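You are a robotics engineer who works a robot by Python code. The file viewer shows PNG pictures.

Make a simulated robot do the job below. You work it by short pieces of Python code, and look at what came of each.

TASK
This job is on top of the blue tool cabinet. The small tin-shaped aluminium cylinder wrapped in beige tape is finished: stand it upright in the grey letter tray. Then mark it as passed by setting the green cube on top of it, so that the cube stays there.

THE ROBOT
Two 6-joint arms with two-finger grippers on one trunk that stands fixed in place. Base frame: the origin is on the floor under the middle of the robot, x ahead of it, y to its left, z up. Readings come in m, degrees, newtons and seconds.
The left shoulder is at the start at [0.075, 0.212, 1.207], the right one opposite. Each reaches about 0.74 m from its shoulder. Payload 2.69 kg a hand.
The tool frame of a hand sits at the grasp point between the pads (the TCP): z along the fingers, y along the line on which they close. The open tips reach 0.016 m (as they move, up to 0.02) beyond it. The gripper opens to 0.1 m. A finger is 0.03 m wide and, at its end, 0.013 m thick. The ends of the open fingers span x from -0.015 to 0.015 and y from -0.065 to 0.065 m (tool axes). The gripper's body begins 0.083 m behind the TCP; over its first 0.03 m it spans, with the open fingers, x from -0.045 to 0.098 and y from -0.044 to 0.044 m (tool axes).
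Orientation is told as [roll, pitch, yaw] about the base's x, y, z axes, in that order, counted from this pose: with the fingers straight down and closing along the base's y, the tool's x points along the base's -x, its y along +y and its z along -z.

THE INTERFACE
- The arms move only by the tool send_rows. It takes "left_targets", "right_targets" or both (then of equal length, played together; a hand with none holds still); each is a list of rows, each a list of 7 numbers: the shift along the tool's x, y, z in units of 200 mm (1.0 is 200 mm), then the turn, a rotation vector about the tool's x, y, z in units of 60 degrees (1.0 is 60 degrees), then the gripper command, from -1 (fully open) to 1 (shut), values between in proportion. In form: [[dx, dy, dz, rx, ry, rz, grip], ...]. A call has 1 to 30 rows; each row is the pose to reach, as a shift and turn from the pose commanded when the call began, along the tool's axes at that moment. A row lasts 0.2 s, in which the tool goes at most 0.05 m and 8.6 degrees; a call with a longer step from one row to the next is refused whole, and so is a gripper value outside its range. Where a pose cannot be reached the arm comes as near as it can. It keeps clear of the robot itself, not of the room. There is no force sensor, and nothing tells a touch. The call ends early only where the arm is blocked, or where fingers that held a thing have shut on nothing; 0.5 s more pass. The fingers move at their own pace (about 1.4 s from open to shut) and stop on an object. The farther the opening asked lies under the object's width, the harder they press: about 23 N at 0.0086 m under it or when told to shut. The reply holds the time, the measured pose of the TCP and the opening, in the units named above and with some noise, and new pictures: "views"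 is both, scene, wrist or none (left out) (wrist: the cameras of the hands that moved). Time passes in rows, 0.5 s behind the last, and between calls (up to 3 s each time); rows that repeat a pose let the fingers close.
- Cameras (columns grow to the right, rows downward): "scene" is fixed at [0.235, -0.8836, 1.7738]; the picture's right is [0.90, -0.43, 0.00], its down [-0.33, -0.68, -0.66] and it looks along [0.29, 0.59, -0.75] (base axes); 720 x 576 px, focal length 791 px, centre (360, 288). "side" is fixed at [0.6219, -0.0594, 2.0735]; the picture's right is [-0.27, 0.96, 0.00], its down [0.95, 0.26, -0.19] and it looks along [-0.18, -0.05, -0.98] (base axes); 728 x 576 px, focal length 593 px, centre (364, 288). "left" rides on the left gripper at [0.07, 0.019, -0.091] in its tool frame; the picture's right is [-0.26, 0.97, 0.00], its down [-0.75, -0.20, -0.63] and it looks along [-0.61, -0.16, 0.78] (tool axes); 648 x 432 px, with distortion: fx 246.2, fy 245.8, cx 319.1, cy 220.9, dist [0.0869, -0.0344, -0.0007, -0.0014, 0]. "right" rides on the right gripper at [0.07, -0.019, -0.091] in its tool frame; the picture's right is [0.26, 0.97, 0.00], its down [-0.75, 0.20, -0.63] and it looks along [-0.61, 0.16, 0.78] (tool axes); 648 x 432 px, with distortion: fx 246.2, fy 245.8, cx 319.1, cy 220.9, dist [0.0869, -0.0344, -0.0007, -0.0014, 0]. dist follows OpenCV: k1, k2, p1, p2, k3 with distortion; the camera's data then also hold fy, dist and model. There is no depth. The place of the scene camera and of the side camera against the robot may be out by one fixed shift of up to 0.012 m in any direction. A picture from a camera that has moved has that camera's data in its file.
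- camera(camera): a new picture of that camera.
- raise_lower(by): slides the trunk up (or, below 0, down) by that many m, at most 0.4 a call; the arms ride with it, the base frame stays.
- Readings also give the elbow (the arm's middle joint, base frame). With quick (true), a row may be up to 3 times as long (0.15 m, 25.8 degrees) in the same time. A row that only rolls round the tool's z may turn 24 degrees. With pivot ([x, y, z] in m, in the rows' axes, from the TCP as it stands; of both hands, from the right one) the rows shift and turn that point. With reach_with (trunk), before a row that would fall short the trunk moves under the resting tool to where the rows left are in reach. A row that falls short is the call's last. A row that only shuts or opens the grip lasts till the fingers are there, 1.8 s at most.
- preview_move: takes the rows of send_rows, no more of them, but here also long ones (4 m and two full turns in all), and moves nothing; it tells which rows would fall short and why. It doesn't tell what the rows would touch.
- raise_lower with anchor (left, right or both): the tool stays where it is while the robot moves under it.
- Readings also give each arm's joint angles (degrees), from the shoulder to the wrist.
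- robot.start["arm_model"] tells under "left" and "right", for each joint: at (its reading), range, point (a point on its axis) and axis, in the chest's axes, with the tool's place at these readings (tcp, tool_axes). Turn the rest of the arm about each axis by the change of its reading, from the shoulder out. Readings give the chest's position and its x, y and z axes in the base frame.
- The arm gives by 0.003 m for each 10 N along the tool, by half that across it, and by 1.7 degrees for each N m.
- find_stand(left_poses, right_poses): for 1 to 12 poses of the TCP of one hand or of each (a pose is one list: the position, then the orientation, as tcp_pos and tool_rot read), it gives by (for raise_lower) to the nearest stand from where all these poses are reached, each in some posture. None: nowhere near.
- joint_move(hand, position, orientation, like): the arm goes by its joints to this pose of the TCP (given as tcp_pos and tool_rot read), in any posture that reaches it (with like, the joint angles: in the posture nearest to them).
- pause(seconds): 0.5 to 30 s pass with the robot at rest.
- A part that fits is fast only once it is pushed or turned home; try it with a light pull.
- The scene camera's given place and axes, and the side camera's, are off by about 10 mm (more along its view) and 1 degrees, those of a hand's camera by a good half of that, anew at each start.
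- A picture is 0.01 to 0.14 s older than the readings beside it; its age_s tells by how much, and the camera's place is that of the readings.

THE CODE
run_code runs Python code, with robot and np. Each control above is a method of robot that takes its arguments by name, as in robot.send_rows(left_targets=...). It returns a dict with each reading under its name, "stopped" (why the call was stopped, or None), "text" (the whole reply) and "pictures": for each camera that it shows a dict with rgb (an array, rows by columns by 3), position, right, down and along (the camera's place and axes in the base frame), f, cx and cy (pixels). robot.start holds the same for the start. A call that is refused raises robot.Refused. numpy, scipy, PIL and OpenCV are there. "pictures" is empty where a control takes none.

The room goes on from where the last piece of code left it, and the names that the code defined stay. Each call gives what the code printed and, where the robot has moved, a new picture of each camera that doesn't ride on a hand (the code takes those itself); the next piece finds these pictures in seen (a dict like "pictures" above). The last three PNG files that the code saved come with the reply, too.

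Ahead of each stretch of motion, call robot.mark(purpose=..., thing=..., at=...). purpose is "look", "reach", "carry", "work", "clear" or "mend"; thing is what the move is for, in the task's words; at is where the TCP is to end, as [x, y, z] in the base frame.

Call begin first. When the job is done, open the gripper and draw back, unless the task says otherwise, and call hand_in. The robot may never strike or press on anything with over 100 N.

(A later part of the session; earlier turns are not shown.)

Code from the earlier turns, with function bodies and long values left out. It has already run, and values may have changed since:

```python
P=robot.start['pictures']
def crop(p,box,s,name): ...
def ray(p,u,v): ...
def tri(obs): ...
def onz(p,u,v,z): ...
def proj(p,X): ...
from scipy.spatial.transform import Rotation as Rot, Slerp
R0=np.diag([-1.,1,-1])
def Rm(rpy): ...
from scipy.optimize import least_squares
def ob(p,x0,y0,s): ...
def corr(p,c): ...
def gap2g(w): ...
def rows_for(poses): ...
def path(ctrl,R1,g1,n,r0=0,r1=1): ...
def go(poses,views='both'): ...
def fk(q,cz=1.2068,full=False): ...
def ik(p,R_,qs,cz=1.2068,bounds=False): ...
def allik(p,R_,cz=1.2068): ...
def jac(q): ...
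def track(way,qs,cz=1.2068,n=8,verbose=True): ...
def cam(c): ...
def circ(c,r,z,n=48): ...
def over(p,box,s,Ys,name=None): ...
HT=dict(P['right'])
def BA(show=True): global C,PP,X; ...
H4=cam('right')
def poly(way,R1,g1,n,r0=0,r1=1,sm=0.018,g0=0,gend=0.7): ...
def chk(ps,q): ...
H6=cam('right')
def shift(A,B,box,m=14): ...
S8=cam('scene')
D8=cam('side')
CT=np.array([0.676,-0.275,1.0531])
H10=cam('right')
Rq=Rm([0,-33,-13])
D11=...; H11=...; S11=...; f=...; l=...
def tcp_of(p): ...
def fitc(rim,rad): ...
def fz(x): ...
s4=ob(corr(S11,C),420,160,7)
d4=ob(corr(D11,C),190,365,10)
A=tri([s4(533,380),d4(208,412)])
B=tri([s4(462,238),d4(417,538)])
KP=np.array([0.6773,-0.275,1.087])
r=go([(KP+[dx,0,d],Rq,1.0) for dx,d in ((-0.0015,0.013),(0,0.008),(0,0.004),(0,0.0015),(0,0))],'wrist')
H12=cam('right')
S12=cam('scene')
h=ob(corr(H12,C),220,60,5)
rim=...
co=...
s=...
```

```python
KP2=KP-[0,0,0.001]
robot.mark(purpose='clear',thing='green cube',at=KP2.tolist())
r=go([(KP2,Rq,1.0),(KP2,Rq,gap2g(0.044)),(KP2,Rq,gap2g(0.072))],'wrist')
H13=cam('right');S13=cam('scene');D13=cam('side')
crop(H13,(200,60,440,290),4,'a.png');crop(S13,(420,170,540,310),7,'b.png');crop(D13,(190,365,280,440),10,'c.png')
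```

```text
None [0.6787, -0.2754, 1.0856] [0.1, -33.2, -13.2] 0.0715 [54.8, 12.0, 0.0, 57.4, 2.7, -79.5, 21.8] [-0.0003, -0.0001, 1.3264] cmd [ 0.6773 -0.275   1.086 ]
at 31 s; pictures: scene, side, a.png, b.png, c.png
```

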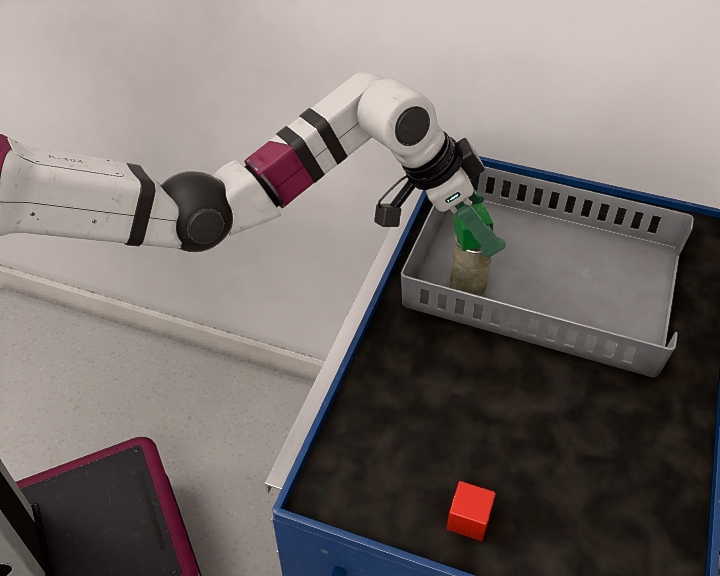

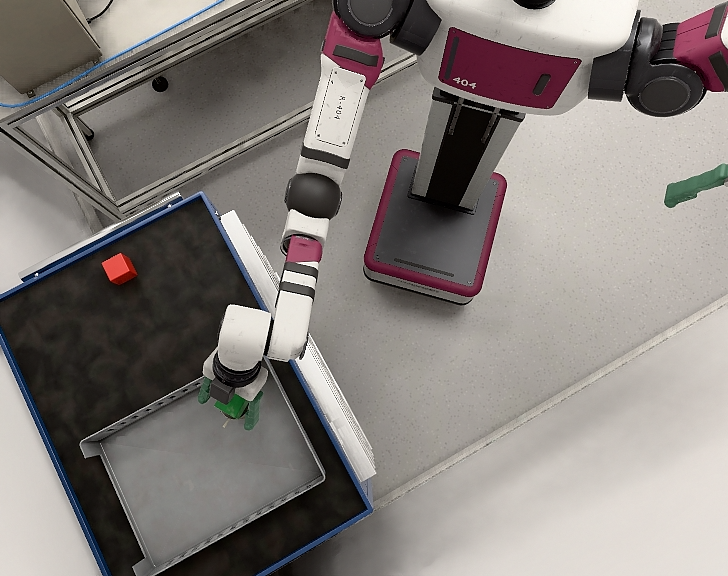

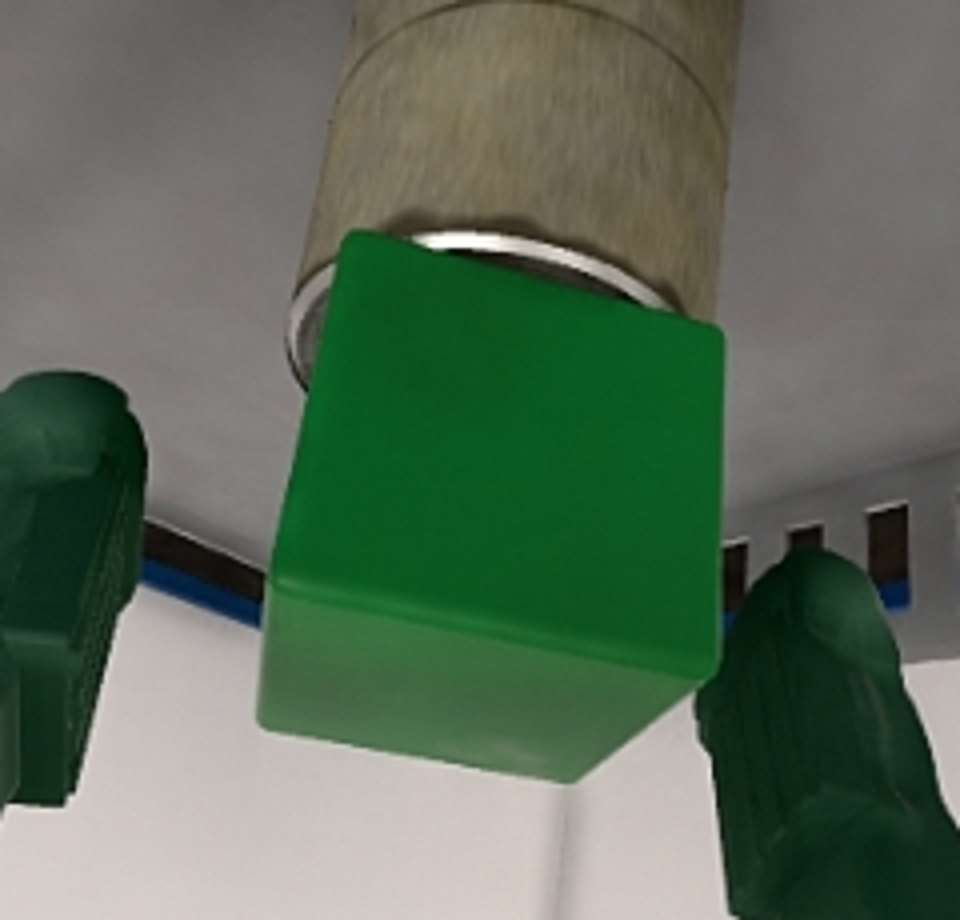

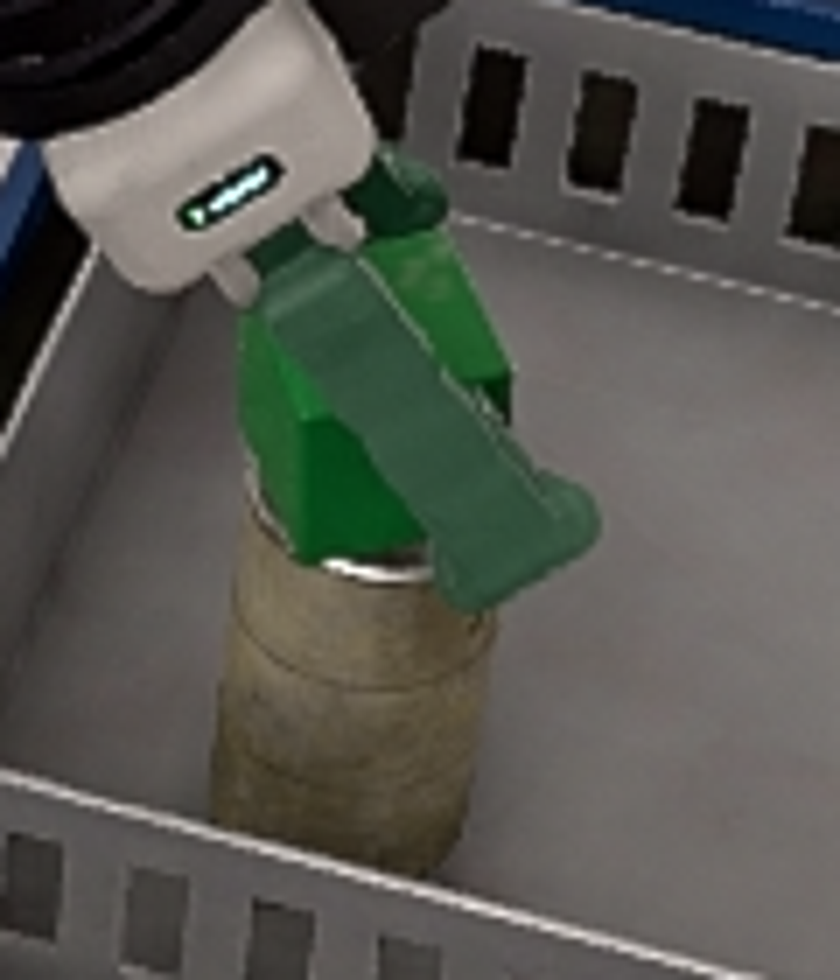

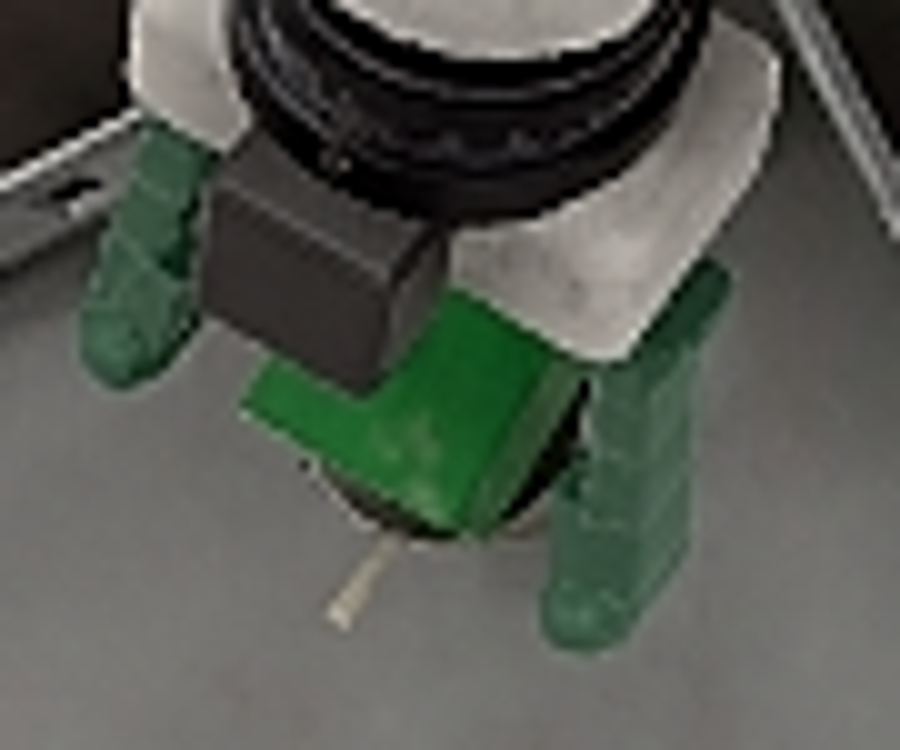

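```python
E=KP2-0.15*Rq[:,2]+[-0.02,0,-0.015]
ps=path([KP2-0.08*Rq[:,2],E],Rq,-1.0,9)
t=robot.preview_move(right_targets=rows_for(ps))['text'];print(t)
if t.startswith('every row'):
    robot.mark(purpose='clear',thing='green cube',at=E.tolist())
    r=go(ps,'both');Sa=r['pictures']['scene'];Ha=r['pictures']['right'];print(r['time_s'])
    H14=cam('right');S14=cam('scene');D14=cam('side')
    crop(H14,(240,110,400,260),6,'a.png');crop(S14,(420,170,540,310),7,'b.png');crop(D14,(190,365,280,440),10,'c.png')
```

```text
right hand would fall short: row 8, 9 (row 8: joint 5 at its end (1 is at the shoulder); short by 0.005 m and 0.0 degrees; another posture of the arm reaches the last pose; with reach_with the robot looks for a place from which the rows are in reach)
at 31 s; pictures: scene, side
```

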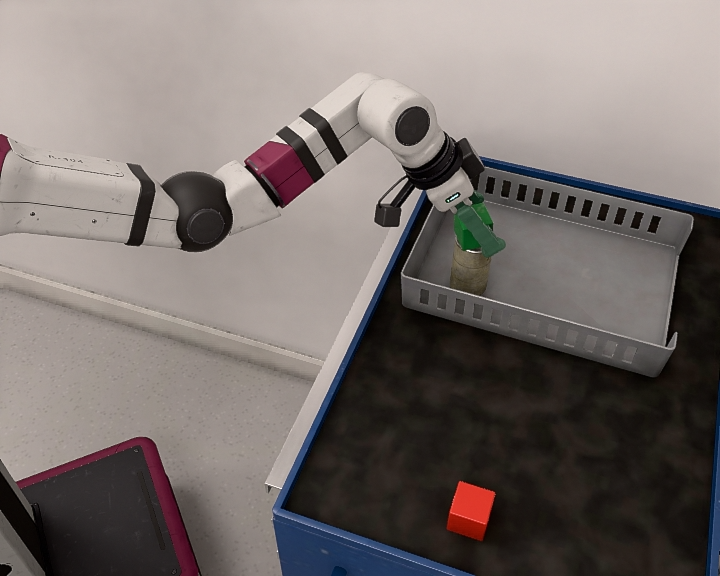

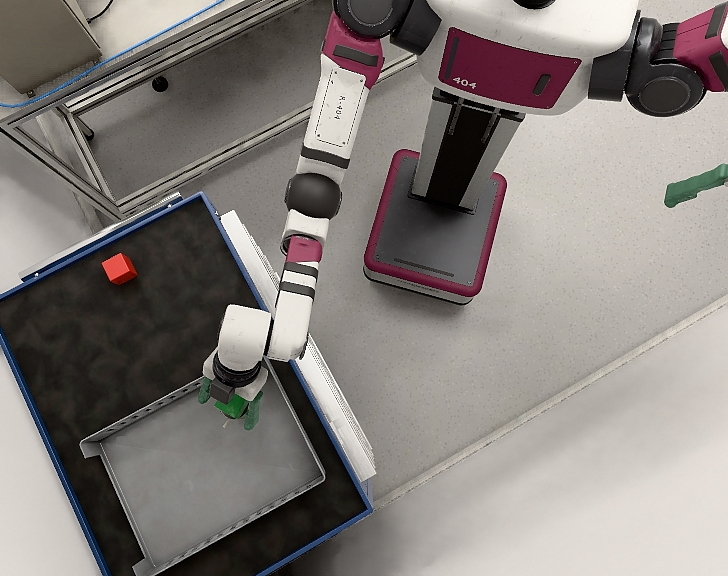

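```python
E=np.array([0.555,-0.255,1.155]);Re=Rm([0,-39,-10])
ps=path([KP2-0.07*Rq[:,2],E],Re,-1.0,9,0.3,1)
t=robot.preview_move(right_targets=rows_for(ps))['text'];print(t)
if t.startswith('every row'):
    robot.mark(purpose='clear',thing='green cube',at=E.tolist())
    r=go(ps,'both');Sa=r['pictures']['scene'];Ha=r['pictures']['right'];print(r['time_s'])
    H14=cam('right');S14=cam('scene');D14=cam('side')
    crop(H14,(240,110,400,260),6,'a.png');crop(S14,(420,170,540,310),7,'b.png');crop(D14,(190,365,280,440),10,'c.png')
```

```text
every row is in reach
None [0.5548, -0.2542, 1.1544] [-0.1, -39.2, -9.8] 0.0982 [38.7, 6.9, 0.0, 111.1, -3.4, -111.0, 17.2] [-0.0001, -0.0004, 1.3264] cmd [ 0.555 -0.255  1.155]
33.1
at 33 s; pictures: scene, side, a.png, b.png, c.png
```

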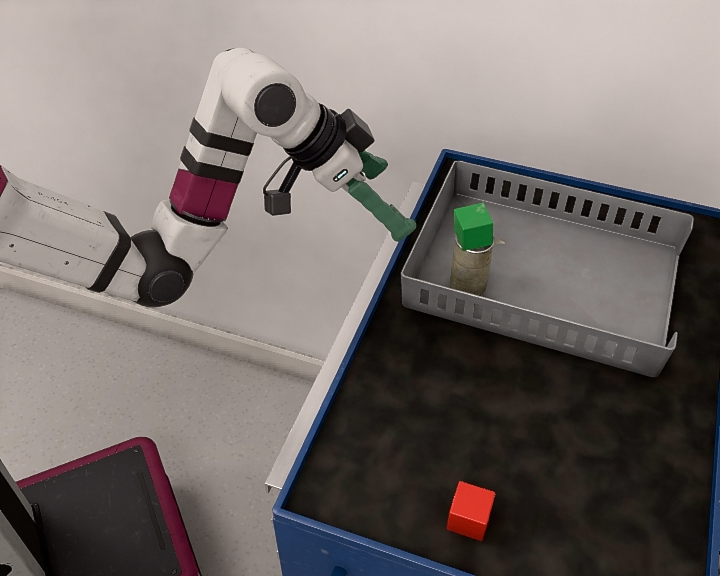

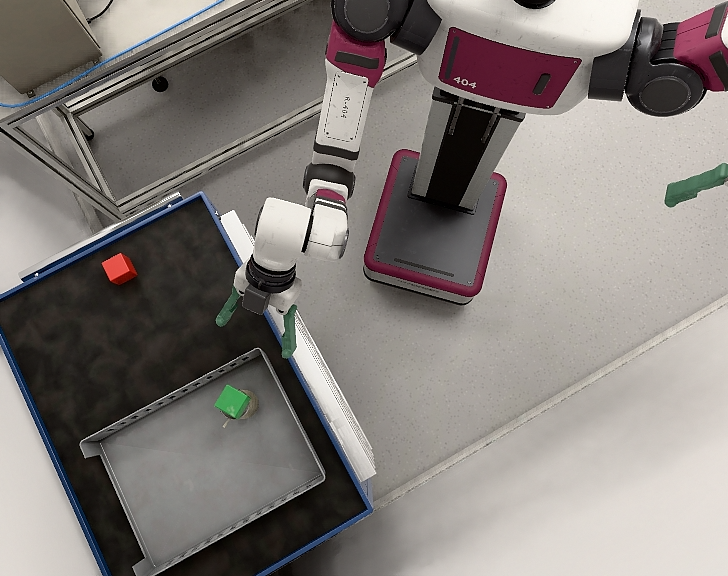

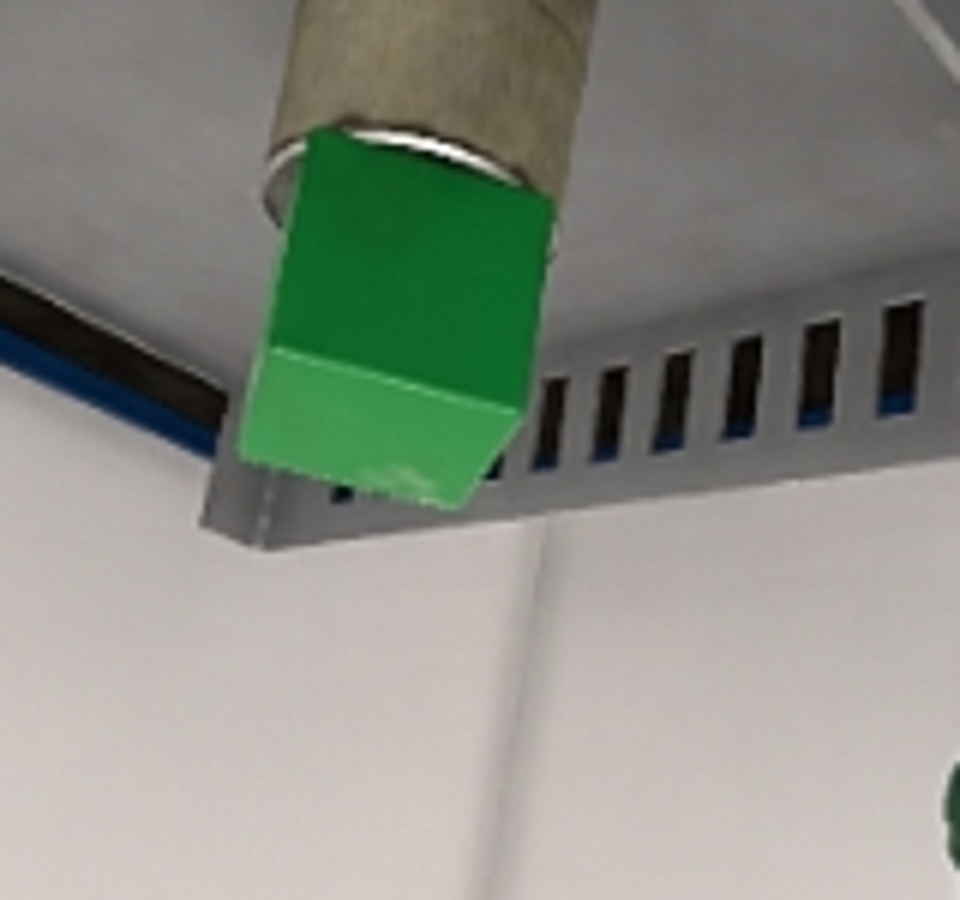

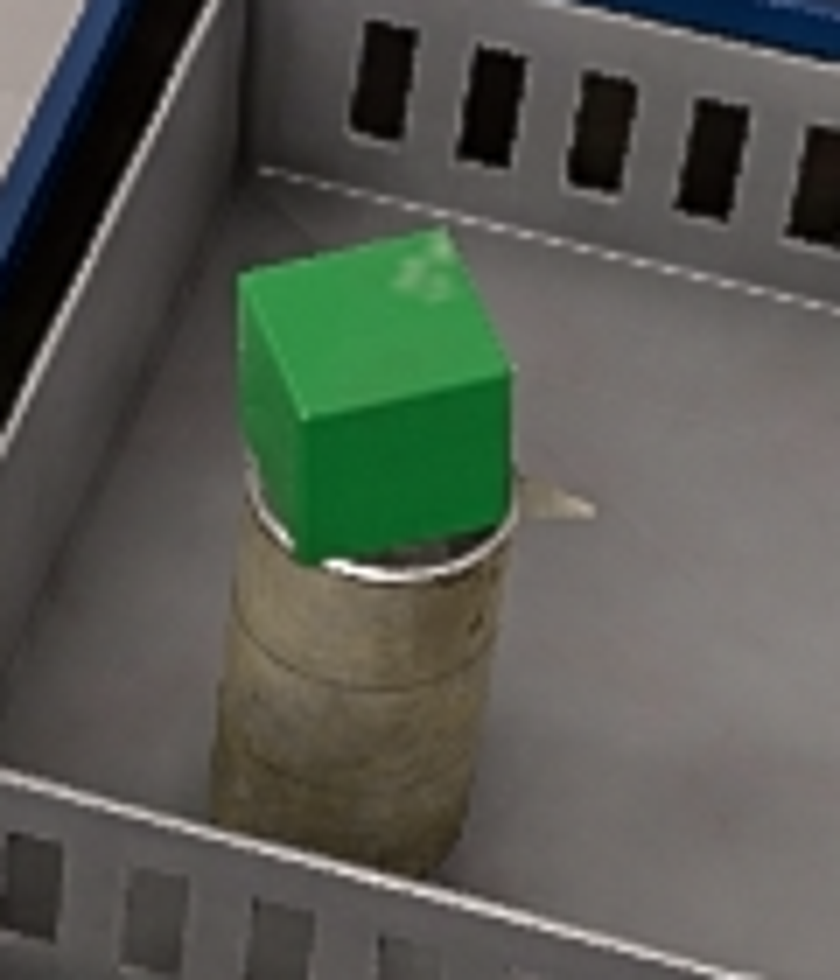

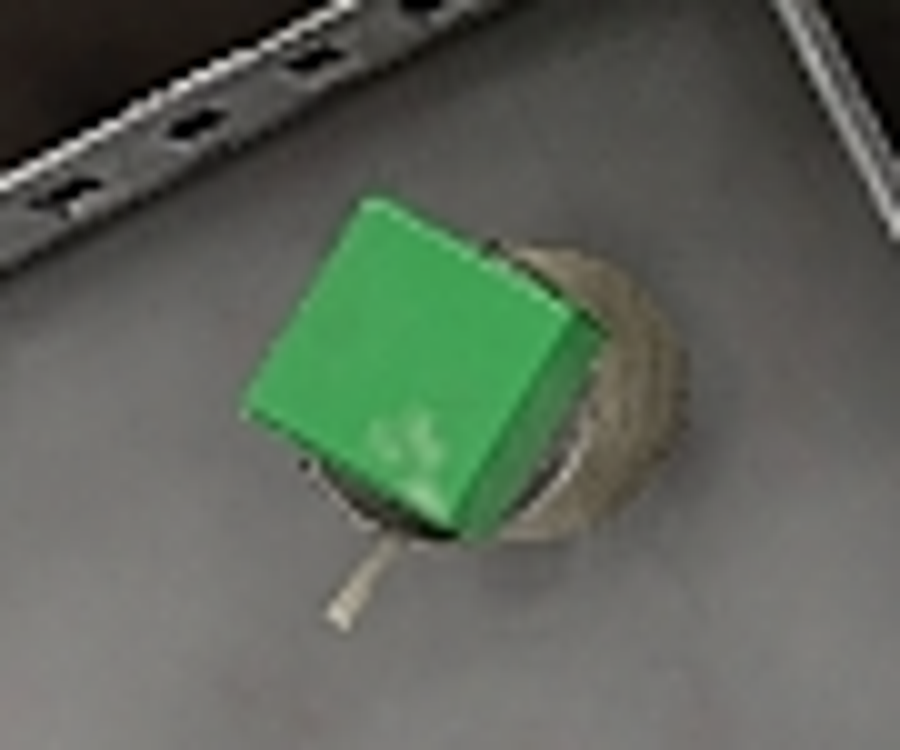

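```python
S15=cam('scene');D15=cam('side')
print('cube since release',shift(S13,S15,(452,234,472,256),5))
print('red',shift(P['scene'],S15,(442,476,500,546),5),'tray',shift(P['scene'],S15,(540,170,700,380),5))
s4=ob(corr(S14,C),420,170,7);d4=ob(corr(D14,C),190,365,10)
Q=np.array([tri(o)[0] for o in ([s4(239,274),d4(581,310)],[s4(445,228),d4(451,525)],[s4(513,368),d4(242,409)],[s4(305,418),d4(369,195)])])
n=np.linalg.svd(Q-Q.mean(0))[2][2];n*=np.sign(n[2]);print('tilt',np.degrees(np.arccos(n[2])),'centre',Q.mean(0)-0.02*n)
```

```text
cube since release (array([0., 0.]), 0.94)
red (array([0., 0.]), 1.0) tray (array([0., 0.]), 1.0)
tilt 6.094219565636666 centre [ 0.6727 -0.2748  1.0737]
at 33 s; pictures: none, as the robot has not moved
```

Request:
hand_in()

```text
Handed in.
```

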